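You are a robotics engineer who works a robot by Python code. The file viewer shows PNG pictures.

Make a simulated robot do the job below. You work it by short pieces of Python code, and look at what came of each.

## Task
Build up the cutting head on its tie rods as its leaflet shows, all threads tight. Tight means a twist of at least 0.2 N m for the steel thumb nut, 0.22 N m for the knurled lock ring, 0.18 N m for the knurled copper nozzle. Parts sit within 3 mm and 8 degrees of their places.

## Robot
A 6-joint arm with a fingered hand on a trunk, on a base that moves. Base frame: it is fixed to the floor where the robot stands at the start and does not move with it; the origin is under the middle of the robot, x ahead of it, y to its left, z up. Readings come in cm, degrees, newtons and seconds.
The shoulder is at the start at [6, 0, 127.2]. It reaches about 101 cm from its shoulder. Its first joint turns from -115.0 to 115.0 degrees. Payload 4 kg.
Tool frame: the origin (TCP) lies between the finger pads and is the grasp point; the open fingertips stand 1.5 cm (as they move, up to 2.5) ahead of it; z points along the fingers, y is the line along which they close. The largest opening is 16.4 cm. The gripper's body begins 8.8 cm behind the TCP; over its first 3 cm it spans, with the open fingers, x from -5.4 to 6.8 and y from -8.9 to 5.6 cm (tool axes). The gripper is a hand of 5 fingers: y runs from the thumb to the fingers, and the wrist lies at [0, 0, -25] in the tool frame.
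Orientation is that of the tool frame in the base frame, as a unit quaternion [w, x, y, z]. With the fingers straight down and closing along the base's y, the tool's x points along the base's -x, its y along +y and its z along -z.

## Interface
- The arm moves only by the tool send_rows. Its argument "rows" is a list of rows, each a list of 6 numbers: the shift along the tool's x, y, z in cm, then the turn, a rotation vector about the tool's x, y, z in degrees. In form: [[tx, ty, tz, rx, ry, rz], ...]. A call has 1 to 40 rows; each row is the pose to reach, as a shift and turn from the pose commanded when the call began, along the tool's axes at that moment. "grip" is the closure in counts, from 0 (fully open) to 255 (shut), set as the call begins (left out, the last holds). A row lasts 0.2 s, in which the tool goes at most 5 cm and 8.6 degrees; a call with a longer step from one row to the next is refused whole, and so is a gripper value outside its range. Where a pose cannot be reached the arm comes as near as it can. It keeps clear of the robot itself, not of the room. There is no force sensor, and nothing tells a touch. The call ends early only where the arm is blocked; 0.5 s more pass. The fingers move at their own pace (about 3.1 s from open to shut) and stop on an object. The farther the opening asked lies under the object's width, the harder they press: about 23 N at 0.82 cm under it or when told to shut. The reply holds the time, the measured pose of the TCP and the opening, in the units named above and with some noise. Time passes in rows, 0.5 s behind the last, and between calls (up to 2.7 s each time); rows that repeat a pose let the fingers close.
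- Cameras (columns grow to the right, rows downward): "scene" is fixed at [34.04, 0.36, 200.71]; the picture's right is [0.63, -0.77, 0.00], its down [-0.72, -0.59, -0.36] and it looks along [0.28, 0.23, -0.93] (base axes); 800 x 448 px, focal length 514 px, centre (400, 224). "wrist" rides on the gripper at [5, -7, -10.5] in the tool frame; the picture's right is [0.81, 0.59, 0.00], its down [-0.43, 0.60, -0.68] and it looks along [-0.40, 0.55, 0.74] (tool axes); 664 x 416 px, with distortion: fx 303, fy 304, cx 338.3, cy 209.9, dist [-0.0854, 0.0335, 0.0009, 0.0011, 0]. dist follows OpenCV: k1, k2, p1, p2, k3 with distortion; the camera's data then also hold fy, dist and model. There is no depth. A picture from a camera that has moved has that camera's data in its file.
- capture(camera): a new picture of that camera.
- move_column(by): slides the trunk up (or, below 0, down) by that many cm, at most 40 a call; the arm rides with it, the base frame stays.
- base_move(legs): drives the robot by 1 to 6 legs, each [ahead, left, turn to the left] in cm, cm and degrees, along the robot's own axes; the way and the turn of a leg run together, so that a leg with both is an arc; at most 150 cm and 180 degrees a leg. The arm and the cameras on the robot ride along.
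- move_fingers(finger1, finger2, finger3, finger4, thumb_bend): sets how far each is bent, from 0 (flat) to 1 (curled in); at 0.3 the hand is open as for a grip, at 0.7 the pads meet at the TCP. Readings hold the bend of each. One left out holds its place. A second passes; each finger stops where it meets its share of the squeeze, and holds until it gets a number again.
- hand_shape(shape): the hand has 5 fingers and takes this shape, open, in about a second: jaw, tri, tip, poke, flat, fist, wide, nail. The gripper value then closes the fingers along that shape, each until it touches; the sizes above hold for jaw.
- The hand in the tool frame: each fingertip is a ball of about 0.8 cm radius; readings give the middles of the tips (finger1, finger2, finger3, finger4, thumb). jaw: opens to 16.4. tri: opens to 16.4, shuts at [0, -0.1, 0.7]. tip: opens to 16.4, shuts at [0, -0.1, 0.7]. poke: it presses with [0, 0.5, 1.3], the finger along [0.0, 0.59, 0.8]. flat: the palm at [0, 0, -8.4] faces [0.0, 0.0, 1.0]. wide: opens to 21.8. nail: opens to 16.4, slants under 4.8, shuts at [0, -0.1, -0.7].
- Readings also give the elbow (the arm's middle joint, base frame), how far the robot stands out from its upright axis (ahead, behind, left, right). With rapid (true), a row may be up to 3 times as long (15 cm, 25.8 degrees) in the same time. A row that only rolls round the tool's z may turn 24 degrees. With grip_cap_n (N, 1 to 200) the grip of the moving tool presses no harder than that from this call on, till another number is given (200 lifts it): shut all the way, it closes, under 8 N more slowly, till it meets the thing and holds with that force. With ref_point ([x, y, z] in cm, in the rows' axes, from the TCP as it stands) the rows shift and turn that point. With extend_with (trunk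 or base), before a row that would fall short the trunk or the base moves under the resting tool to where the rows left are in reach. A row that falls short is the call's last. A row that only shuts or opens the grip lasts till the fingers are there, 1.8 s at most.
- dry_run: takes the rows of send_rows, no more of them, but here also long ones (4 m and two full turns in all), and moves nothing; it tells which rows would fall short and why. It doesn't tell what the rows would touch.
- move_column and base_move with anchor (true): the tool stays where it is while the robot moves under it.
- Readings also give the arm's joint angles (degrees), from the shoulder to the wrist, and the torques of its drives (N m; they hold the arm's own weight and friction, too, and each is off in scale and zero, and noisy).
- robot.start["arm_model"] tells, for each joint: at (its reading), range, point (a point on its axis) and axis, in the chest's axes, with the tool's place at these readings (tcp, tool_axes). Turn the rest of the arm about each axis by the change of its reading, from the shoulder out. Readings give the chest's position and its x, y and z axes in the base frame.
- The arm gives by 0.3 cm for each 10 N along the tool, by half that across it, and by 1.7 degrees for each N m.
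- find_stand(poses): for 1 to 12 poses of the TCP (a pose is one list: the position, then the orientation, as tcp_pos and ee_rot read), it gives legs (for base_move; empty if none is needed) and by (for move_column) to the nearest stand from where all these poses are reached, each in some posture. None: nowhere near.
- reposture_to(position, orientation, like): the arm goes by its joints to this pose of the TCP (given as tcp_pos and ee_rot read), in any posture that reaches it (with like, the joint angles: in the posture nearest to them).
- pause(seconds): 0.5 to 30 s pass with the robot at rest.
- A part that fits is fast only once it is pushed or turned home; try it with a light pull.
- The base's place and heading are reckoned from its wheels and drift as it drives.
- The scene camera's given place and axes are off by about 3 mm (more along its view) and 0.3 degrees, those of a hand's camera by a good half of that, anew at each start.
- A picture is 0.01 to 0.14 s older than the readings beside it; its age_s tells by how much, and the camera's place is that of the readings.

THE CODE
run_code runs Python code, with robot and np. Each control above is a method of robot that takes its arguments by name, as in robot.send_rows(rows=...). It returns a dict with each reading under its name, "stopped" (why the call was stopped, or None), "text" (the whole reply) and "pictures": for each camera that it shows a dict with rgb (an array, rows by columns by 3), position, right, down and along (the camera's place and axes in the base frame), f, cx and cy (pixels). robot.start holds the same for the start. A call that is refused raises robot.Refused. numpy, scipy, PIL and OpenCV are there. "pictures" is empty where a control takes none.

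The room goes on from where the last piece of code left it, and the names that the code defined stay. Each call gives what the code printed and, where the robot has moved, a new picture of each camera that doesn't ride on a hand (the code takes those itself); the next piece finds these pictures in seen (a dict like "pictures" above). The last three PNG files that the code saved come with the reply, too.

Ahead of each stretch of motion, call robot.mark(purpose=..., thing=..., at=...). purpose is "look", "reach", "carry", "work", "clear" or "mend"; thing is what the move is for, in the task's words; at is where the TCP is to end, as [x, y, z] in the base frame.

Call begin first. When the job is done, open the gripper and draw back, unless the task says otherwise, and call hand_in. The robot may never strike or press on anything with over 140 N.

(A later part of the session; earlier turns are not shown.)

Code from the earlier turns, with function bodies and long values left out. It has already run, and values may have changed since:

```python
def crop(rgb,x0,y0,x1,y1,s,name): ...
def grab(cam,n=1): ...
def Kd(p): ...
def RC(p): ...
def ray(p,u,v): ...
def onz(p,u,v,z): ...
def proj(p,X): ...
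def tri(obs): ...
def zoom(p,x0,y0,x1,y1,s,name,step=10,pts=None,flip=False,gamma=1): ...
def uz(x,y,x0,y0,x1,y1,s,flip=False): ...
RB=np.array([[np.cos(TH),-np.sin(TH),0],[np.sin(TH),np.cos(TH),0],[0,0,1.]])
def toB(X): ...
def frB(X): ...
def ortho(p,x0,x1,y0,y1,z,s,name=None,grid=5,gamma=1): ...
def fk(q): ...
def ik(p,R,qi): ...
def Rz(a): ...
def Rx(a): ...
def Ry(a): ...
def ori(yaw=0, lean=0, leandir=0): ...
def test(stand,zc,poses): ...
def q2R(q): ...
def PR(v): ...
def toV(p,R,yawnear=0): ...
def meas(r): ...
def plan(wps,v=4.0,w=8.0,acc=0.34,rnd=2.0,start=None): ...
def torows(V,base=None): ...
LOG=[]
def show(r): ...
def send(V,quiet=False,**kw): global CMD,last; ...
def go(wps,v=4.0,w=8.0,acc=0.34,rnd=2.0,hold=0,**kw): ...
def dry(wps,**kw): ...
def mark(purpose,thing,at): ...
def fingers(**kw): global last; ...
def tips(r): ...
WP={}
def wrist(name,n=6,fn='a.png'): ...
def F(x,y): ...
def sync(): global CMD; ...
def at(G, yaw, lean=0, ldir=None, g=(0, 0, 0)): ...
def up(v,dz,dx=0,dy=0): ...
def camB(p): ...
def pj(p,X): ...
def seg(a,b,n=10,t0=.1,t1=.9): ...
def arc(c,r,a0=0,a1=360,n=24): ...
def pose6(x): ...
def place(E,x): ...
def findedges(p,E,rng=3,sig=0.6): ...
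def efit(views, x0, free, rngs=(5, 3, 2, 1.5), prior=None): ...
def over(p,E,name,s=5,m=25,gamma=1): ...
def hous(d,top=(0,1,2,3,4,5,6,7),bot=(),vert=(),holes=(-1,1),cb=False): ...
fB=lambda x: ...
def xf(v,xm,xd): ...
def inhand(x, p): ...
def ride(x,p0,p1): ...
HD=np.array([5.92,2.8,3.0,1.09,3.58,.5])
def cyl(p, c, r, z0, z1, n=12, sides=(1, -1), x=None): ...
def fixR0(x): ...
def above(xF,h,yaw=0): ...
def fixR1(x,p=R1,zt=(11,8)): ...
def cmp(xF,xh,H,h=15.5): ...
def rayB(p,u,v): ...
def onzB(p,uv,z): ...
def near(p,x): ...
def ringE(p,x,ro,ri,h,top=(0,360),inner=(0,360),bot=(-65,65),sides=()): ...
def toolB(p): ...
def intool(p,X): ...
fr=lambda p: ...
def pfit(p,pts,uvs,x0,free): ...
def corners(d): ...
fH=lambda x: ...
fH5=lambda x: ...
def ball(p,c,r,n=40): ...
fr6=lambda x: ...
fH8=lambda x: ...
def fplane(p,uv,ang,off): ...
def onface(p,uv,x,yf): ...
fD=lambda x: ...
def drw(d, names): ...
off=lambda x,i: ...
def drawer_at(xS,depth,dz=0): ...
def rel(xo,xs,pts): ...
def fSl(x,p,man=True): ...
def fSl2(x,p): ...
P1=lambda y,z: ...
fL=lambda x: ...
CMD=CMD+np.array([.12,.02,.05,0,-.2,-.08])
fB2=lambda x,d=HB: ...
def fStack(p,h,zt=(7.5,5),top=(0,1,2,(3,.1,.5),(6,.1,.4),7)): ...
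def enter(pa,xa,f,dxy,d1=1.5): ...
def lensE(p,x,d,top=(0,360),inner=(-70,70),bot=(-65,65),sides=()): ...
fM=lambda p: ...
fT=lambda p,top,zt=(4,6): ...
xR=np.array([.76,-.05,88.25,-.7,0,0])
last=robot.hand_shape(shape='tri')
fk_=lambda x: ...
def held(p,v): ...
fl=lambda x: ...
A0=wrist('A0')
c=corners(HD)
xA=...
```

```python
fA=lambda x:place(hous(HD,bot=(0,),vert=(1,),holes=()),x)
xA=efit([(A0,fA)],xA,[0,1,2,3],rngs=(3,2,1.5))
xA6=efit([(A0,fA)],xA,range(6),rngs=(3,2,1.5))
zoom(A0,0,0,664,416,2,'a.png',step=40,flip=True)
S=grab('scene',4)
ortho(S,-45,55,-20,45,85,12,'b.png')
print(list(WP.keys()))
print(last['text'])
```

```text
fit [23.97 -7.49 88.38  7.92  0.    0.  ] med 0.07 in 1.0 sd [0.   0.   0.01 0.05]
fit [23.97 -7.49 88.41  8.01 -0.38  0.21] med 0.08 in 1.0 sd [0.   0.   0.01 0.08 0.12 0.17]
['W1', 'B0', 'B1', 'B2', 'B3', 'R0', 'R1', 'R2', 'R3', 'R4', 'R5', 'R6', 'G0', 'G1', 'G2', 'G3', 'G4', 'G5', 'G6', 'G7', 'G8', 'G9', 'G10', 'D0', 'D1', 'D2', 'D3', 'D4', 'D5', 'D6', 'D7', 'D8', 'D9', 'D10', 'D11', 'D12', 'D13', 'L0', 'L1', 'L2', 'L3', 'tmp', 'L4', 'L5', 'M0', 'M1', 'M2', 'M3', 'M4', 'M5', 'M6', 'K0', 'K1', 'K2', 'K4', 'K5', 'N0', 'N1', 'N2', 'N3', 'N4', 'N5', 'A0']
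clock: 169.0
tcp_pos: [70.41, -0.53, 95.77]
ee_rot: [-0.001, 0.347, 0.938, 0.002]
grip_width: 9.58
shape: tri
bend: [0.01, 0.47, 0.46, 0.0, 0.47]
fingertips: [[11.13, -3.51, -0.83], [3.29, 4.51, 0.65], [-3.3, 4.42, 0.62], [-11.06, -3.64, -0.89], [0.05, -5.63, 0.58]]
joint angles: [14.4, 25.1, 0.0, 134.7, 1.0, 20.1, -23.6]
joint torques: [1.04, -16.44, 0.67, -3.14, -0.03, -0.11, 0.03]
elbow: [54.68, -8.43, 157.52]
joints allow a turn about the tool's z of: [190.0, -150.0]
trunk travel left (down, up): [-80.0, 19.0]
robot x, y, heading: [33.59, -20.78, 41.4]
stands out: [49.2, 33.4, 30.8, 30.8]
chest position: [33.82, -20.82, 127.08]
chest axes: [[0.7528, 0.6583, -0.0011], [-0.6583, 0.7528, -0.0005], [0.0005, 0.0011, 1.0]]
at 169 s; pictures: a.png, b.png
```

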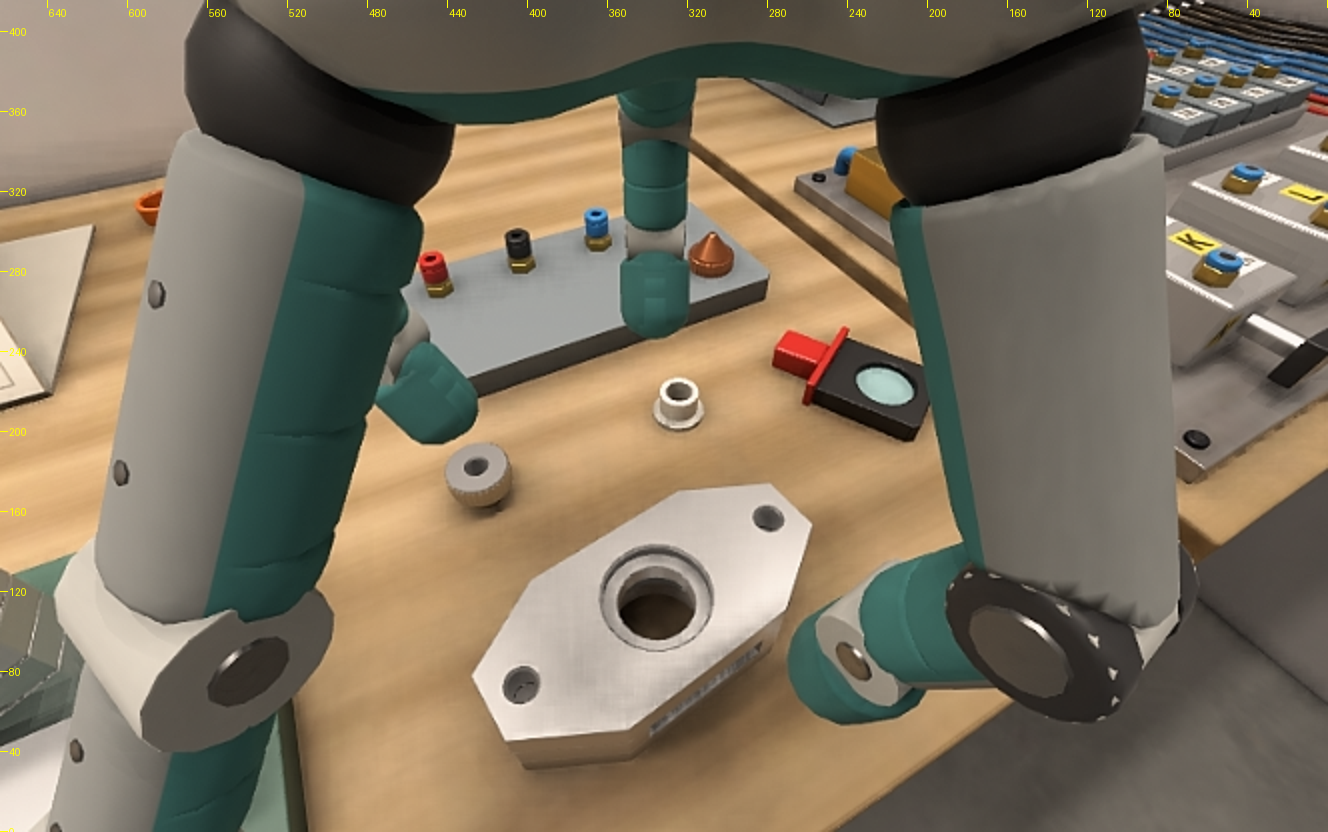

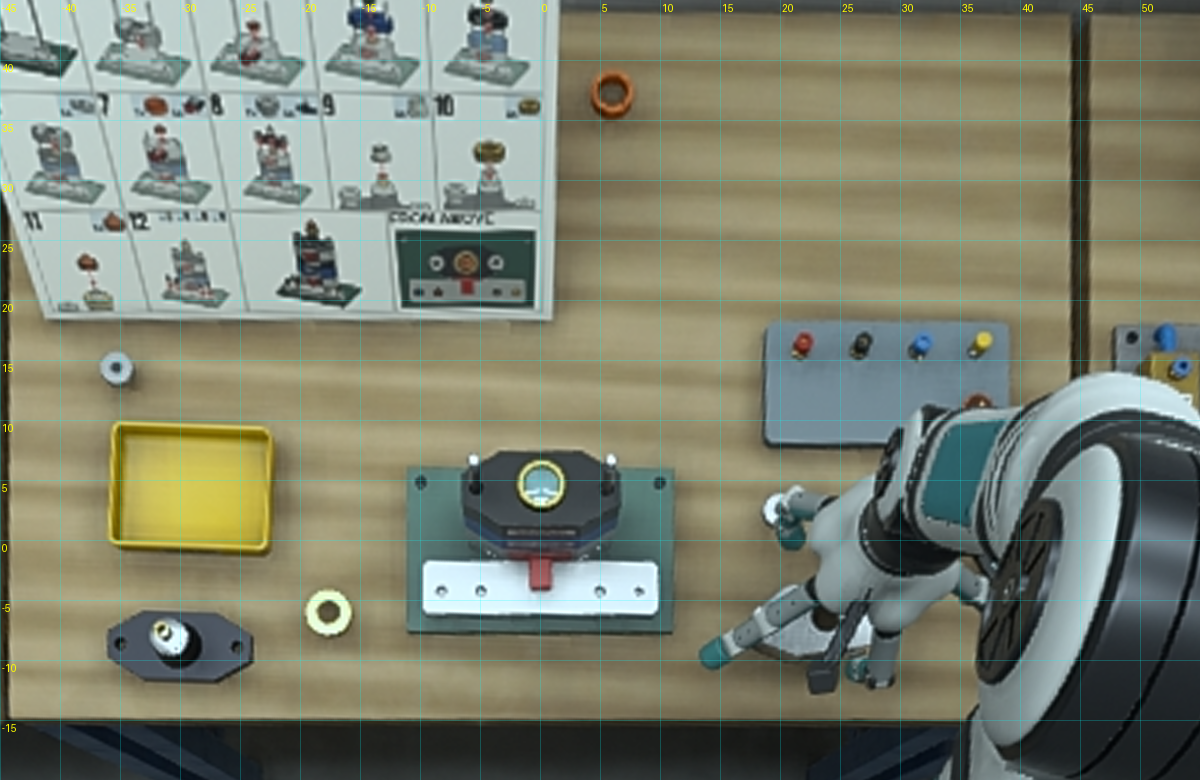

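```python
vA=at([23.97,-7.49,88.4],7.95,g=(0,-.4,.1))
print(vA)
mark('reach','second silver window housing',vA)
go([vA],v=2.5)
r=send([CMD]*5,grip=255);tips(r)
A1=wrist('A1')
```

```text
[23.91467645 -7.09384434 88.5         7.95        0.          0.        ]
t 170.5 meas [24.   -7.08 88.31  8.    0.15  0.21] d [ 0.09  0.01 -0.19  0.05  0.15  0.21] w 9.58 q [14.4, 38.5, 0.0, 130.8, 1.9, 10.5, -24.5] tq [1.54, -18.08, 0.7, -2.13, 0.16, -0.16, -0.05] chest z 127.08 
t 174.0 meas [23.98 -7.1  88.29  8.    0.15  0.21] d [ 0.06 -0.01 -0.21  0.05  0.15  0.21] w 5.87 q [14.3, 38.5, 0.0, 130.8, 1.8, 10.5, -24.4] tq [1.12, -19.21, 0.83, -2.07, 0.18, -0.09, -0.06] chest z 127.16 
bend [0.27, 0.57, 0.57, 0.21, 0.56] r [ 9.39  3.44  3.48 10.08  3.67] z [0.45 0.57 0.59 0.25 0.64] lat [-0.03 -0.21  0.16  0.1   0.  ] w 5.87
at 174 s; pictures: scene, a.png
```

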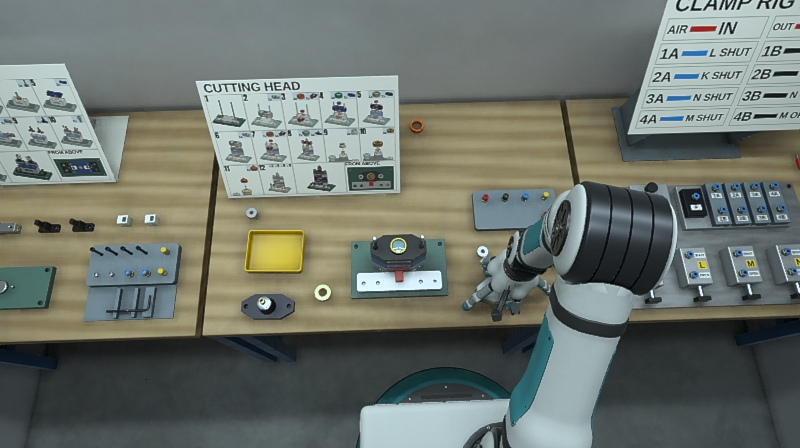

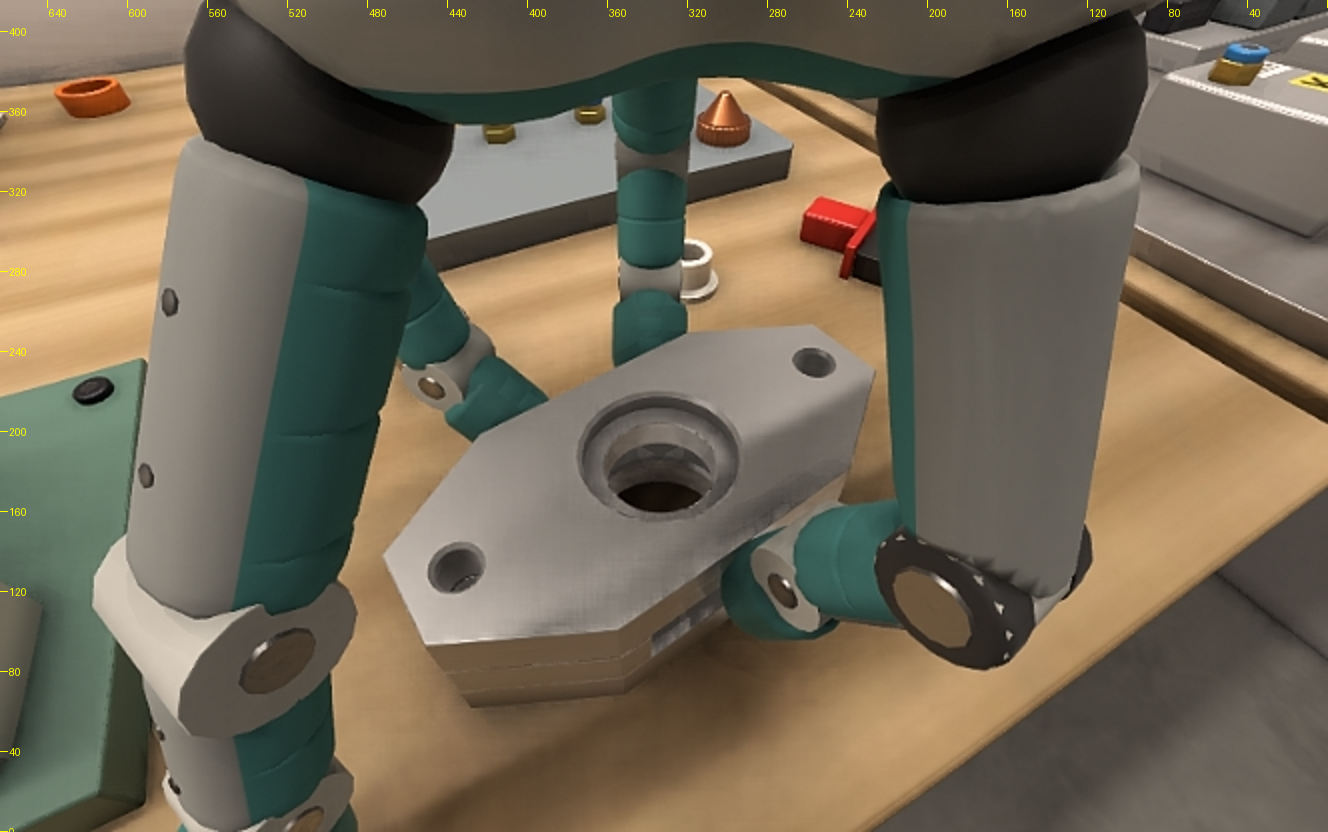

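```python
fA1=lambda x:place(hous(HD,top=(0,(1,.05,.35),(2,.3,.9),3,4,(5,.1,.9),6,7),bot=(0,),vert=(1,),holes=()),x)
xA1=efit([(A1,fA1)],xA,range(6),rngs=(4,3,2,1.5))
over(A1,fA1(xA1),'b.png')
print(intool(A1,xA1[:3]))
xd=np.r_[.77,-.08,108.1,-.7,0,0]
vH=xf(CMD,xA1,xd);print(vH)
mark('carry','second silver window housing',up(vH,-6.65))
w1=up(CMD,5);w2=np.r_[16,-4.5,107.5,4,0,0];w3=up(vH,.6,5,-1)
dry([w1,w2,w3,vH])
```

```text
fit [23.87 -7.55 88.37  7.82  0.05  0.23] med 0.1 in 0.98 sd [0.   0.   0.01 0.06 0.07 0.08]
[ 0.19764273 -0.23883166 -0.1234312 ]
[  0.877236     0.36794418 108.23117964  -0.5728833   -0.08688817  -0.2216185 ]
12 rows
every row is in reach
fingertips at the last pose, as now bent (base frame): [[52.9, 26.7, 107.6], [61.9, 25.2, 107.6], [64.4, 22.4, 107.6], [64.9, 12.6, 108.0], [58.1, 19.5, 107.6]]
at 174 s; pictures: scene, b.png
```

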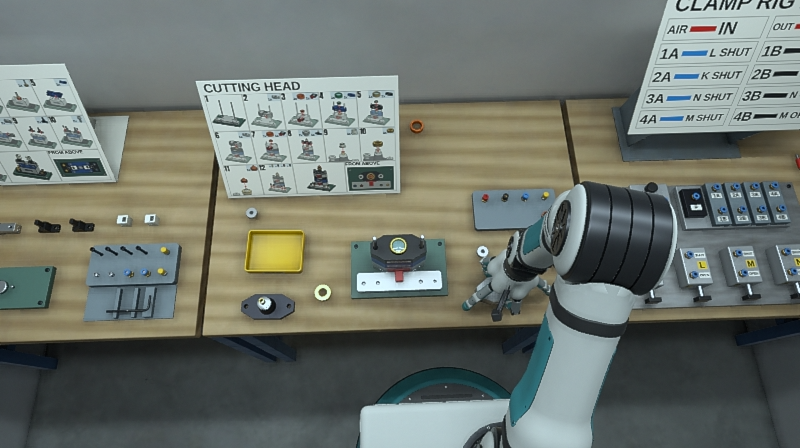

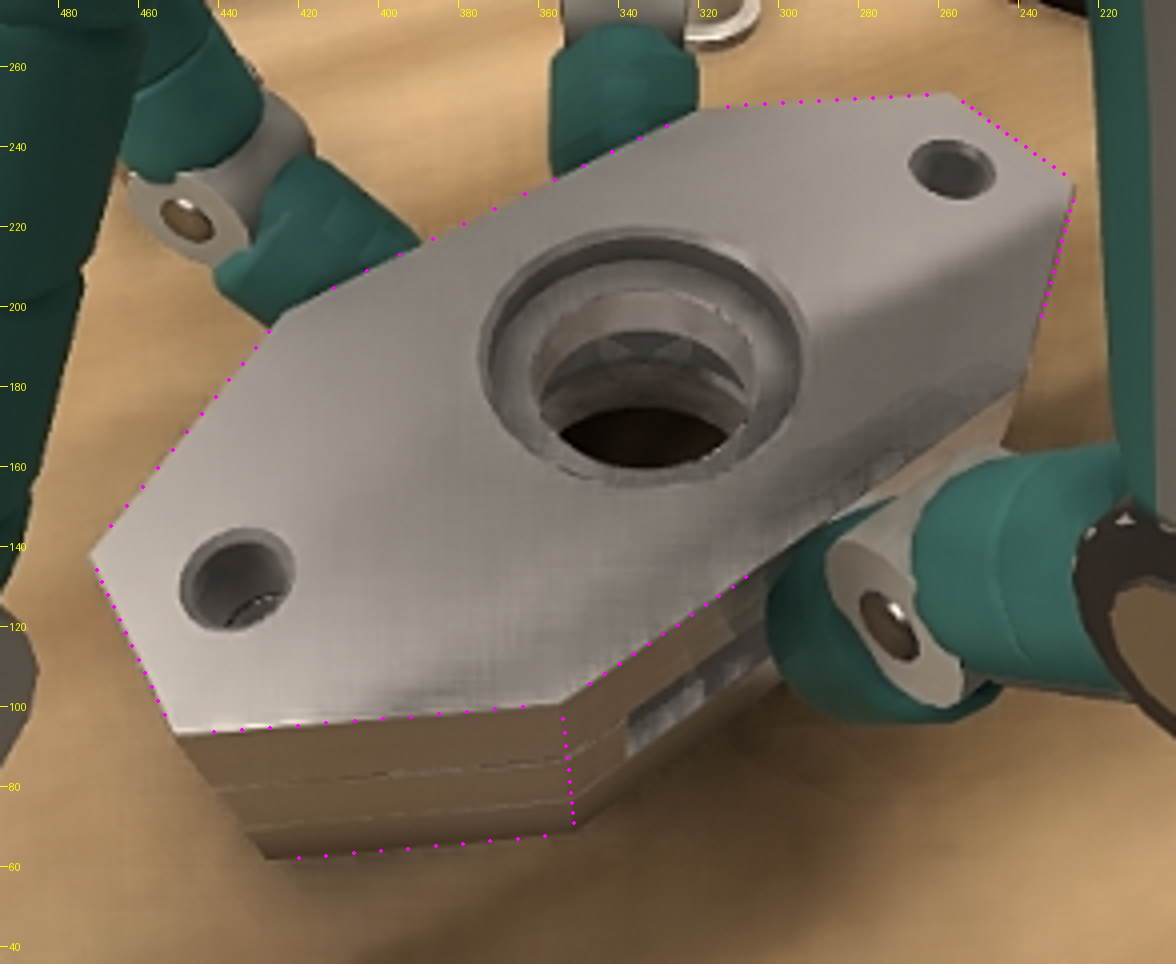

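```python
go([w1,w2,w3,vH],v=3.2,hold=1)
A2=wrist('A2')
xh=ride(xA1,A1,A2);print(xh)
xh=efit([(A2,fA1)],xh,range(6),rngs=(4,3,2,1.5))
tips(last)
```

```text
t 177.5 meas [  0.91   0.23 108.21  -0.43  -0.05   0.1 ] d [ 0.04 -0.13 -0.02  0.14  0.04  0.33] w 5.8 q [-18.3, 16.9, 0.0, 119.4, 0.1, 43.7, 18.5] tq [0.92, -18.13, 0.7, -6.55, 0.19, -0.1, -0.01] chest z 127.23 
[  0.83807954  -0.18086585 108.34392993  -0.59929873  -0.22242908  -0.02015945]
fit [  0.84  -0.3  108.31  -0.39   0.41  -0.02] med 0.16 in 0.96 sd [0.   0.   0.01 0.07 0.08 0.09]
bend [0.27, 0.57, 0.57, 0.21, 0.55] r [ 9.44  3.49  3.43 10.08  3.81] z [0.58 0.54 0.59 0.25 0.7 ] lat [-0.05  0.04  0.01  0.1  -0.1 ] w 5.8
at 177 s; pictures: scene, a.png
```

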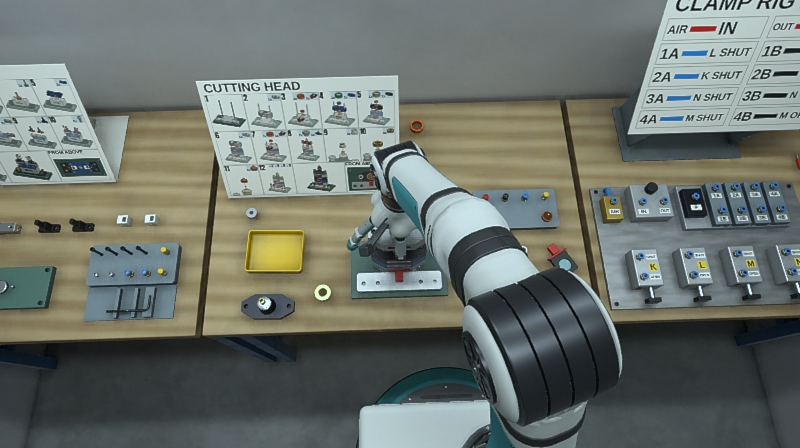

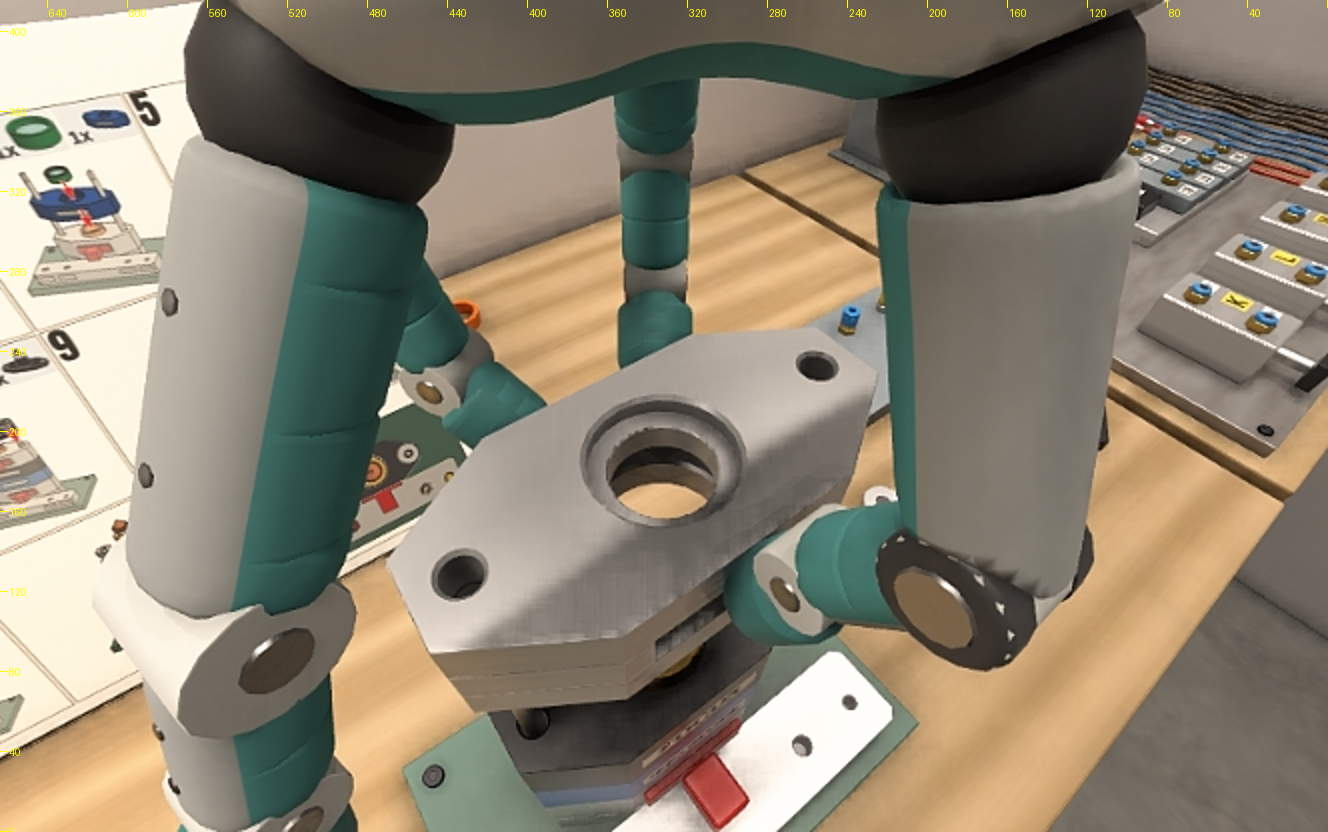

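```python
def fS2(p,h,top,z0,z1):
    def f(x):
        E=[place(hous(HD,top=top,holes=()),above(x,h)),cyl(p,(-4.8,0),.4,h+z0,h+z1,8,x=x)]
        E.append(place(np.r_[arc([4.8,-5.2,0],.46,n=12),arc([8,-5.2,0],.37,n=12)],x))
        return np.concatenate(E)
    return f
f=fS2(A2,97.86-88.25,(0,(1,.05,.95),(7,.1,.9)),.4,1.2)
xS=efit([(A2,f)],xR,[0,1,2,3],rngs=(4,3,2,1.5))
over(A2,np.r_[f(xS),fA1(xh)],'b.png')
cmp(xS,xh,3.58)
```

```text
fit [ 0.77 -0.09 88.18 -0.2   0.    0.  ] med 0.15 in 0.96 sd [0.   0.01 0.03 0.06]
holes-rods [[0.08, -0.2, 1.05], [0.08, -0.17, 1.05]]
at 177 s; pictures: b.png
```

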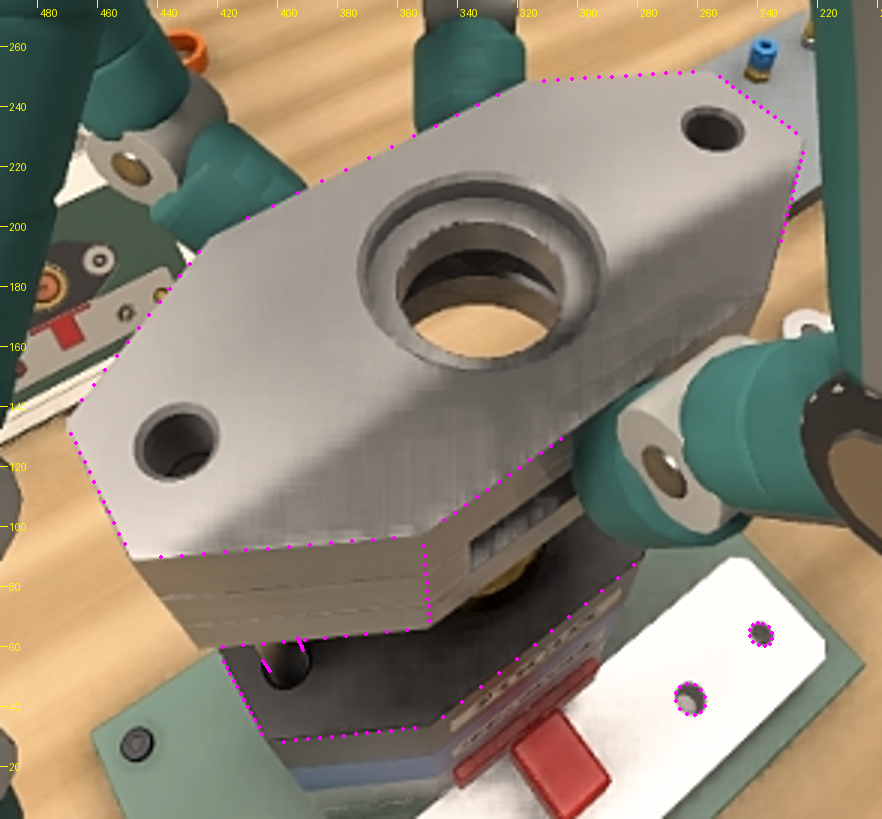

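```python
v1=xf(CMD,xh,np.r_[.77,-.08,107.55,-.42,0,0]);print(v1)
go([v1,up(v1,-1.6)],v=.6,rnd=.1)
A3=wrist('A3');xp=ride(xh,A2,A3);x3=efit([(A3,fA1)],xp,range(6),rngs=(3,2,1.5));print('slip',(x3-xp).round(2))
```

```text
[  0.80399776   0.59218926 107.4663659   -0.60042743  -0.49273146  -0.20328269]
t 179.0 meas [  0.77   0.54 105.71  -0.17  -0.31  -0.14] d [-0.04 -0.06 -0.16  0.43  0.18  0.06] w 5.81 q [-18.5, 20.2, 0.0, 118.8, 0.0, 41.3, 18.6] tq [0.16, -19.24, 0.64, -7.29, 0.76, -0.81, 0.03] chest z 127.07 
fit [  0.72  -0.02 106.03  -0.52  -0.09  -0.28] med 0.15 in 0.97 sd [0.   0.   0.01 0.06 0.08 0.09]
slip [ 0.07 -0.06 -0.01 -0.29 -0.21 -0.13]
at 179 s; pictures: scene, a.png
```

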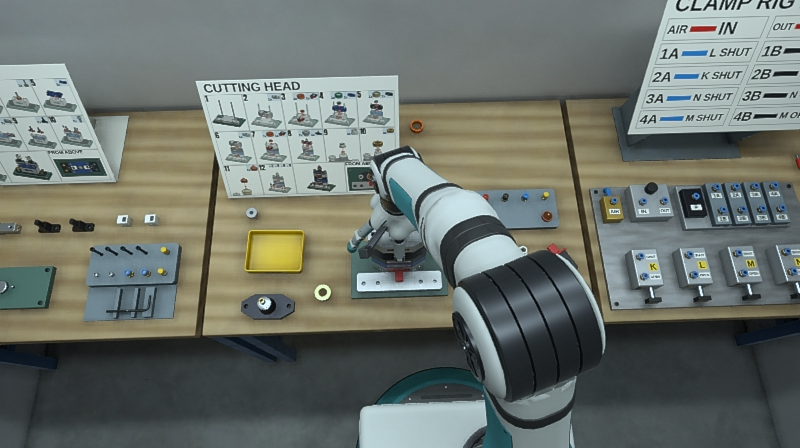

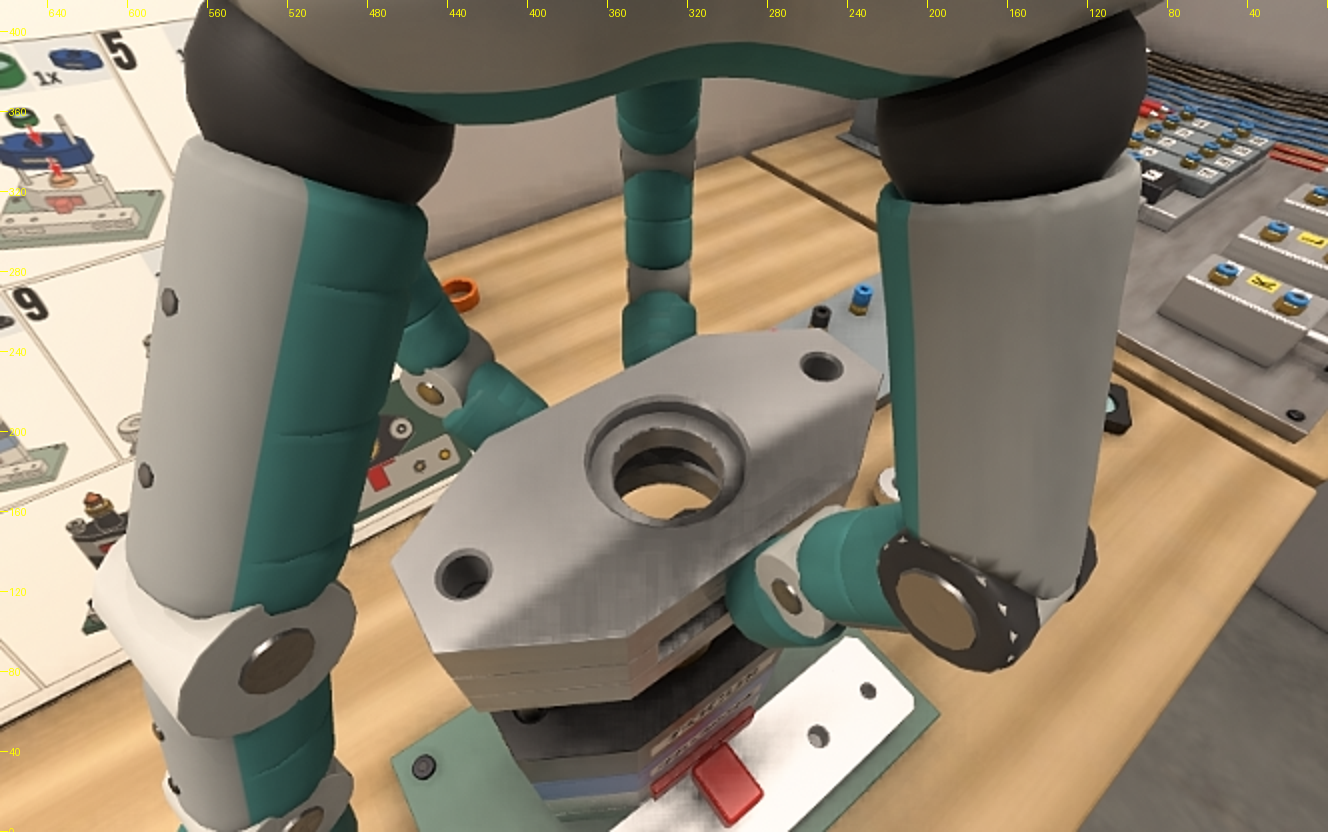

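```python
v2=up(CMD,-(106.03-101.47),.07,-.08)
go([up(CMD,-.8,.07,-.08),up(v2,.5),v2],v=1.0,rnd=.1)
A4=wrist('A4');xp=ride(x3,A3,A4);x4=efit([(A4,fA1)],xp,range(6),rngs=(3,2,1.5));print('slip',(x4-xp).round(2))
```

```text
t 180.7 meas [  0.74   0.56 101.33  -0.43  -0.36  -0.04] d [-0.13  0.04  0.02  0.17  0.13  0.17] w 5.81 q [-18.4, 25.6, 0.0, 119.4, 0.0, 35.3, 18.6] tq [0.3, -20.38, 0.71, -5.56, 0.7, -0.29, -0.04] chest z 127.07 
fit [  0.78  -0.08 101.5   -0.74  -0.21   0.2 ] med 0.14 in 0.95 sd [0.   0.   0.01 0.07 0.08 0.09]
slip [ 0.01  0.   -0.02 -0.04 -0.21  0.54]
at 181 s; pictures: scene, a.png
```

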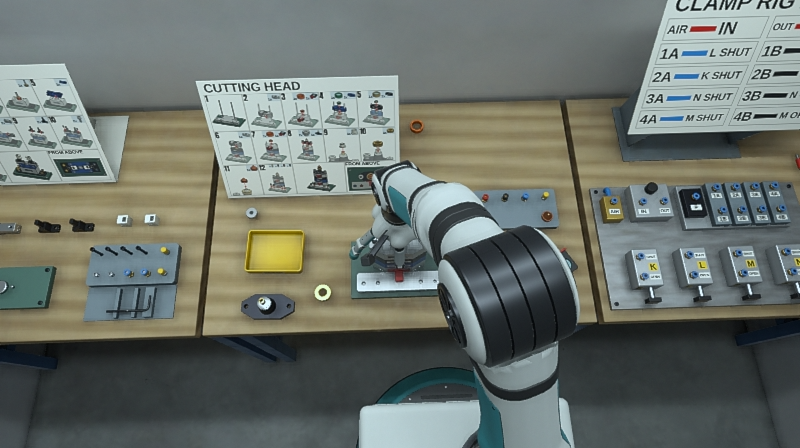

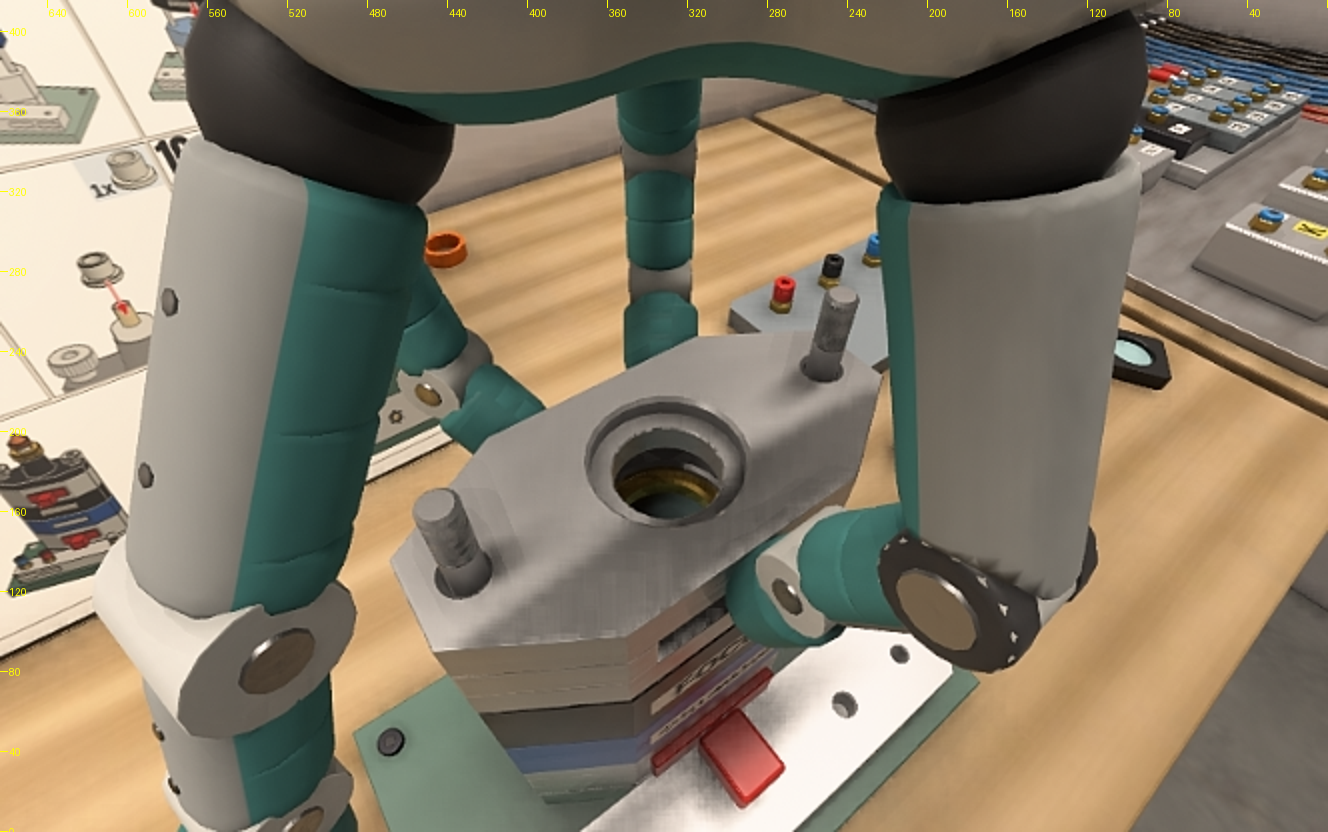

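```python
for p,uv in ((A1,F(92,90)),(A4,F(446,243)),(A3,F(461,289))):
    print(onzB(p,uv,86.12).round(2))
def tri2(obs):
    A=np.zeros((3,3));b=np.zeros(3)
    for p,uv in obs:
        if 'dist' in p: o,r=rayB(p,*uv)
        else:
            o=toB(p['position']);r=(RC(p)@RB).T@np.array([(uv[0]-p['cx'])/p['f'],(uv[1]-p['cy'])/p['f'],1]);r/=np.linalg.norm(r)
        M=np.eye(3)-np.outer(r,r);A+=M;b+=M@o
    return np.linalg.solve(A,b)
S=grab('scene',4)
print(tri2([(A1,F(92,90)),(A4,F(446,243)),(S,(417,125.5))]))
zoom(S,370,60,470,210,7,'b.png')
zoom(A1,540,300,664,416,8,'c.png',flip=True)
print(robot.start['arm_model'])
```

```text
[ 7.39 35.62 86.12]
[ 7.32 36.35 86.12]
[ 7.33 36.31 86.12]
[ 6.88305253 36.63606806 85.91653352]
{'at': [35.63, -0.53, 0.0, 121.69, -0.02, 58.84, -125.6], 'range': [[-112.0, 112.0], [-18.0, 155.0], [0.0, 0.0], [2.0, 147.0], [-164.0, 164.0], [-81.0, 81.0], [-172.0, 172.0]], 'point': [[5.93, -0.03, -9.96], [5.93, -0.03, 0.04], [5.84, 0.03, 10.62], [8.81, -2.12, 35.35], [19.45, -9.74, 31.99], [38.58, -23.44, 17.78], [38.58, -23.44, 10.78]], 'axis': [[0.0006, 0.0002, -1.0], [0.5825, 0.8128, 0.0005], [0.0, 0.0, 0.0], [0.5825, 0.8128, 0.0005], [0.6959, -0.4984, -0.5171], [0.5823, 0.813, 0.0002], [0.0004, -0.0001, -1.0]], 'slides': [False, False, False, False, False, False, False], 'tcp': [38.59, -23.44, -7.22], 'tool_axes': [[-1.0, 0.0003, -0.0004], [0.0003, 1.0, -0.0001], [0.0004, -0.0001, -1.0]]}
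at 181 s; pictures: b.png, c.png
```

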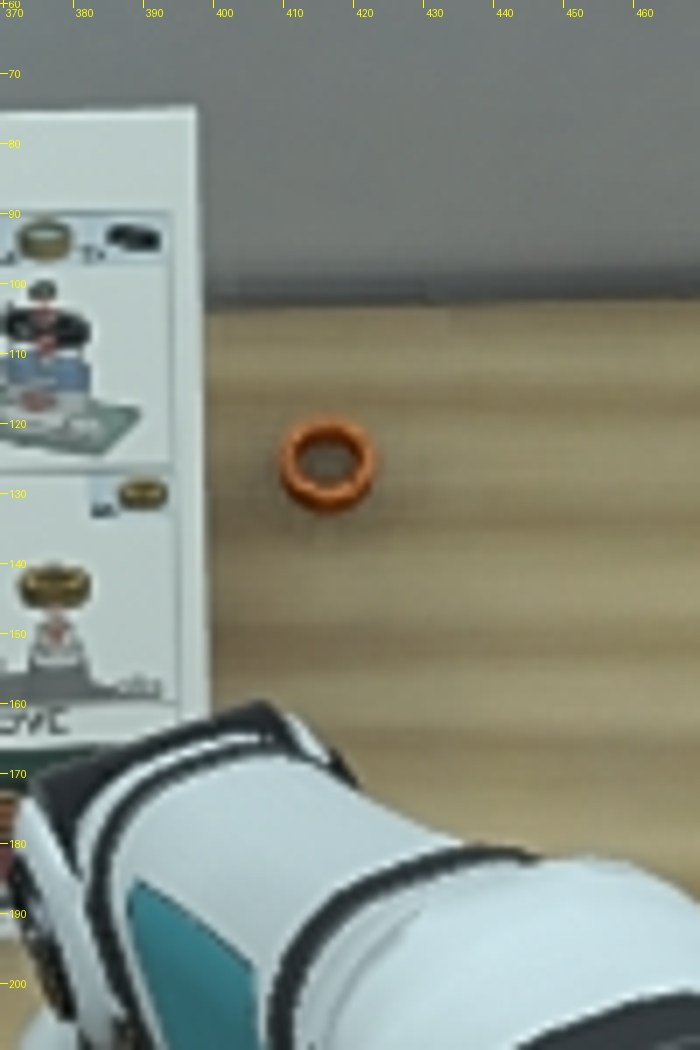

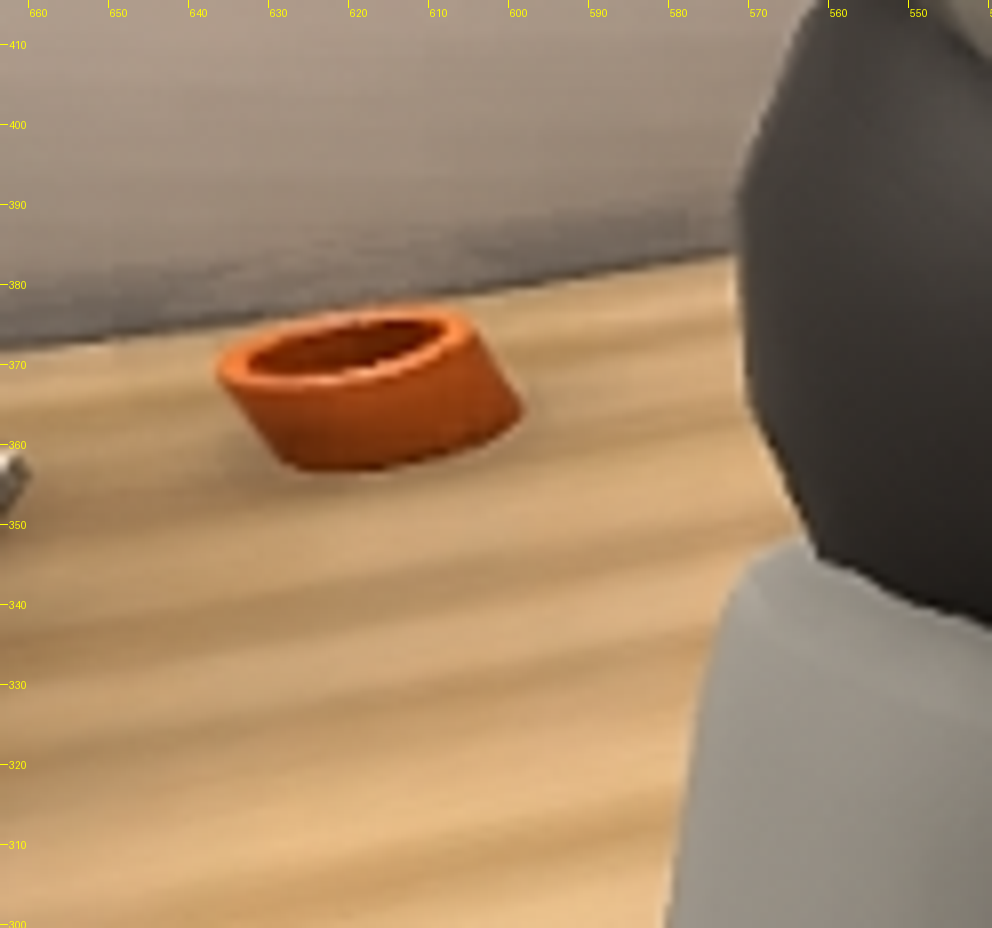

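```python
print(onzB(A1,(661,358),85.2), onzB(A0,F(95,226),85.2), onzB(A0,F(50,393),85.0))
def reach(v):
    t=robot.dry_run(rows=torows([up(CMD,6),np.r_[14,20,105,v[3],0,0],v]))['text'];return t.split('\n')[0][:260]
G=[7.1,36.4,86.15]
u54=lambda r:(0,0,0)
for off in (0,2.0,2.6):
  for lean in (0,3,5,7,9,12):
    g=np.r_[off*np.cos(np.radians(162)),off*np.sin(np.radians(162)),.7]
    v=at(G,72+7,lean,ldir=20,g=g)
    print(off,lean,v.round(1),reach(v))
```

```text
[ 2.32367673 36.58423667 85.2       ] [ 2.21571656 36.81438095 85.2       ] [ 1.7958756  18.34346262 85.        ]
0 0 [ 7.1 36.4 86.9 79.   0.   0. ] would fall short: row 3 (row 3: the arm is stretched; short by 5.4 cm and 0.0 degrees; no clear posture reaches the last pose from here; it does with the base 10.0 cm ahead and 0.0 to the left; it does with the tool turned by [15.0, -26.0, 0.0] degrees about t
0 3 [ 7.1 36.4 86.8 79.   2.8  1. ] would fall short: row 3 (row 3: the arm is stretched; short by 4.0 cm and 0.0 degrees; no clear posture reaches the last pose from here; it does with the base 10.0 cm ahead and 0.0 to the left; it does with the tool turned by [29.0, -8.0, 0.0] degrees about th
0 5 [ 7.1 36.3 86.8 79.   4.7  1.7] would fall short: row 3 (row 3: the arm is stretched; short by 3.0 cm and 1.0 degrees; no clear posture reaches the last pose from here; it does with the base 10.0 cm ahead and 0.0 to the left; it does with the tool turned by [29.0, -8.0, 1.0] degrees about th
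0 7 [ 7.1 36.3 86.8 79.   6.6  2.4] would fall short: row 3 (row 3: the arm is stretched; short by 1.9 cm and 0.0 degrees; the last pose is in reach with the trunk moved by -10.0 cm; with extend_with the robot looks for a place from which the rows are in reach)
0 9 [ 7.1 36.3 86.8 79.   8.5  3.1] would fall short: row 3 (row 3: the arm is stretched; short by 0.8 cm and 0.0 degrees; the last pose is in reach with the trunk moved by -5.0 cm; with extend_with the robot looks for a place from which the rows are in reach)
0 12 [ 7.1 36.3 86.8 79.  11.3  4.1] every row is in reach
2.0 0 [ 7.3 34.4 86.9 79.   0.   0. ] would fall short: row 3 (row 3: the arm is stretched; short by 3.1 cm and 0.0 degrees; no clear posture reaches the last pose from here; it does with the base 10.0 cm ahead and 0.0 to the left; it does with the tool turned by [29.0, -8.0, 0.0] degrees about th
2.0 3 [ 7.4 34.4 86.7 79.   2.8  1. ] would fall short: row 3 (row 3: the arm is stretched; short by 1.3 cm and 0.0 degrees; the last pose is in reach with the trunk moved by -10.0 cm; with extend_with the robot looks for a place from which the rows are in reach)
2.0 5 [ 7.4 34.4 86.7 79.   4.7  1.7] every row is in reach
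2.0 7 [ 7.4 34.3 86.6 79.   6.6  2.4] every row is in reach
2.0 9 [ 7.4 34.3 86.5 79.   8.5  3.1] every row is in reach
2.0 12 [ 7.4 34.3 86.4 79.  11.3  4.1] every row is in reach
2.6 0 [ 7.4 33.8 86.9 79.   0.   0. ] would fall short: row 3 (row 3: the arm is stretched; short by 2.3 cm and 0.0 degrees; no clear posture reaches the last pose from here; it does with the base 10.0 cm ahead and 0.0 to the left; it does with the tool turned by [29.0, -8.0, 0.0] degrees about th
2.6 3 [ 7.4 33.8 86.7 79.   2.8  1. ] would fall short: row 3 (row 3: the arm is stretched; short by 0.5 cm and 0.0 degrees; the last pose is in reach with the trunk moved by -5.0 cm; with extend_with the robot looks for a place from which the rows are in reach)
2.6 5 [ 7.4 33.8 86.6 79.   4.7  1.7] every row is in reach
2.6 7 [ 7.4 33.8 86.5 79.   6.6  2.4] every row is in reach
2.6 9 [ 7.4 33.7 86.4 79.   8.5  3.1] every row is in reach
2.6 12 [ 7.4 33.7 86.3 79.  11.3  4.1] every row is in reach
at 181 s; pictures: scene
```

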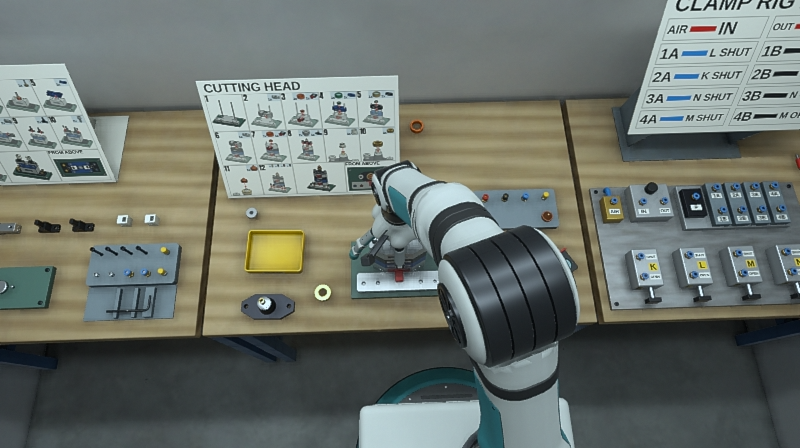

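```python
for c_,r_ in LOG[-40:]:
    if 2<r_['grip_width']<4.5:
        T=np.array(r_['fingertips']);print(c_.round(1),r_['grip_width'],np.hypot(T[:,0],T[:,1]).round(2),T[:,2])
mark('clear','second silver window housing',up(CMD,5.5))
r=send([CMD]*2,grip=132,grip_cap_n=9);tips(r)
A5=wrist('A5');x5=efit([(A5,fA1)],x4,range(6),rngs=(3,2,1.5))
print([fplane(A1,F(*uv),-90,-1.0) for uv in ((930,610),(783,592))],[fplane(A1,F(*uv),-90,1.0) for uv in ((930,610),(783,592))])
print([fplane(A1,F(*uv),-18,1.0) for uv in ((277,660),)],[fplane(A1,F(*uv),-18,-1.0) for uv in ((277,660),)])
```

```text
[-15.2   4.9  87.   35.1  -0.2  -0.1] 2.8 [10.5   2.25  2.34 10.44  2.12] [-0.12  0.64  0.72 -0.1   0.68]
[ 0.7 -0.3 98.2 -0.6 -0.3  0.1] 2.83 [9.49 2.25 2.36 9.4  2.12] [0.58 0.64 0.77 0.51 0.68]
[ 0.7 -0.2 97.2 -0.6 -0.3  0.1] 2.83 [9.49 2.25 2.36 9.4  2.12] [0.58 0.64 0.77 0.51 0.68]
[ 0.6 -0.1 96.6 -0.6 -0.3  0.1] 2.85 [9.49 2.09 2.36 9.4  2.12] [0.58 0.55 0.77 0.51 0.68]
[ 0.6 -0.1 96.5 -0.6 -0.3  0.1] 2.91 [9.49 2.09 2.36 9.4  2.12] [0.58 0.55 0.77 0.51 0.68]
[-6.6 12.7 86.9 -0.1 -0.2 -0.2] 3.09 [10.57  2.24  2.4  10.51  2.16] [-0.11  0.57  0.65 -0.08  0.58]
[  0.6  -0.1 100.7  -0.7  -0.3  -0.2] 2.91 [9.41 2.23 2.4  9.42 2.15] [0.48 0.64 0.65 0.48 0.73]
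[ 0.6 -0.1 99.7 -0.7 -0.3 -0.2] 2.91 [9.41 2.13 2.4  9.42 2.15] [0.48 0.66 0.65 0.48 0.73]
[ 0.6 -0.1 99.5 -0.7 -0.3 -0.2] 2.98 [9.41 2.1  2.4  9.42 2.21] [0.48 0.58 0.65 0.48 0.64]
t 182.3 meas [  0.91   0.46 101.28  -0.43  -0.31  -0.14] d [ 0.04 -0.05 -0.03  0.17  0.18  0.06] w 7.95 q [-18.3, 25.7, 0.0, 119.4, 0.1, 35.1, 18.5] tq [1.15, -18.71, 0.91, -4.93, 0.08, -0.06, -0.02] chest z 127.25 
bend [0.0, 0.51, 0.51, 0.0, 0.51] r [11.71  4.74  4.81 11.68  4.87] z [-1.05  0.54  0.66 -1.    0.7 ] lat [-0.06 -0.07 -0.07  0.05  0.05] w 7.95
fit [  0.8   -0.1  101.47  -0.73  -0.14   0.19] med 0.19 in 0.94 sd [0.   0.   0.01 0.08 0.08 0.1 ]
[array([ 6.39, -3.97]), array([ 4.56, -1.45])] [array([ 6.17, -0.94]), array([3.49, 2.75])]
[array([ 7.6 , -5.03])] [array([ 7.82, -2.24])]
at 182 s; pictures: scene, a.png
```

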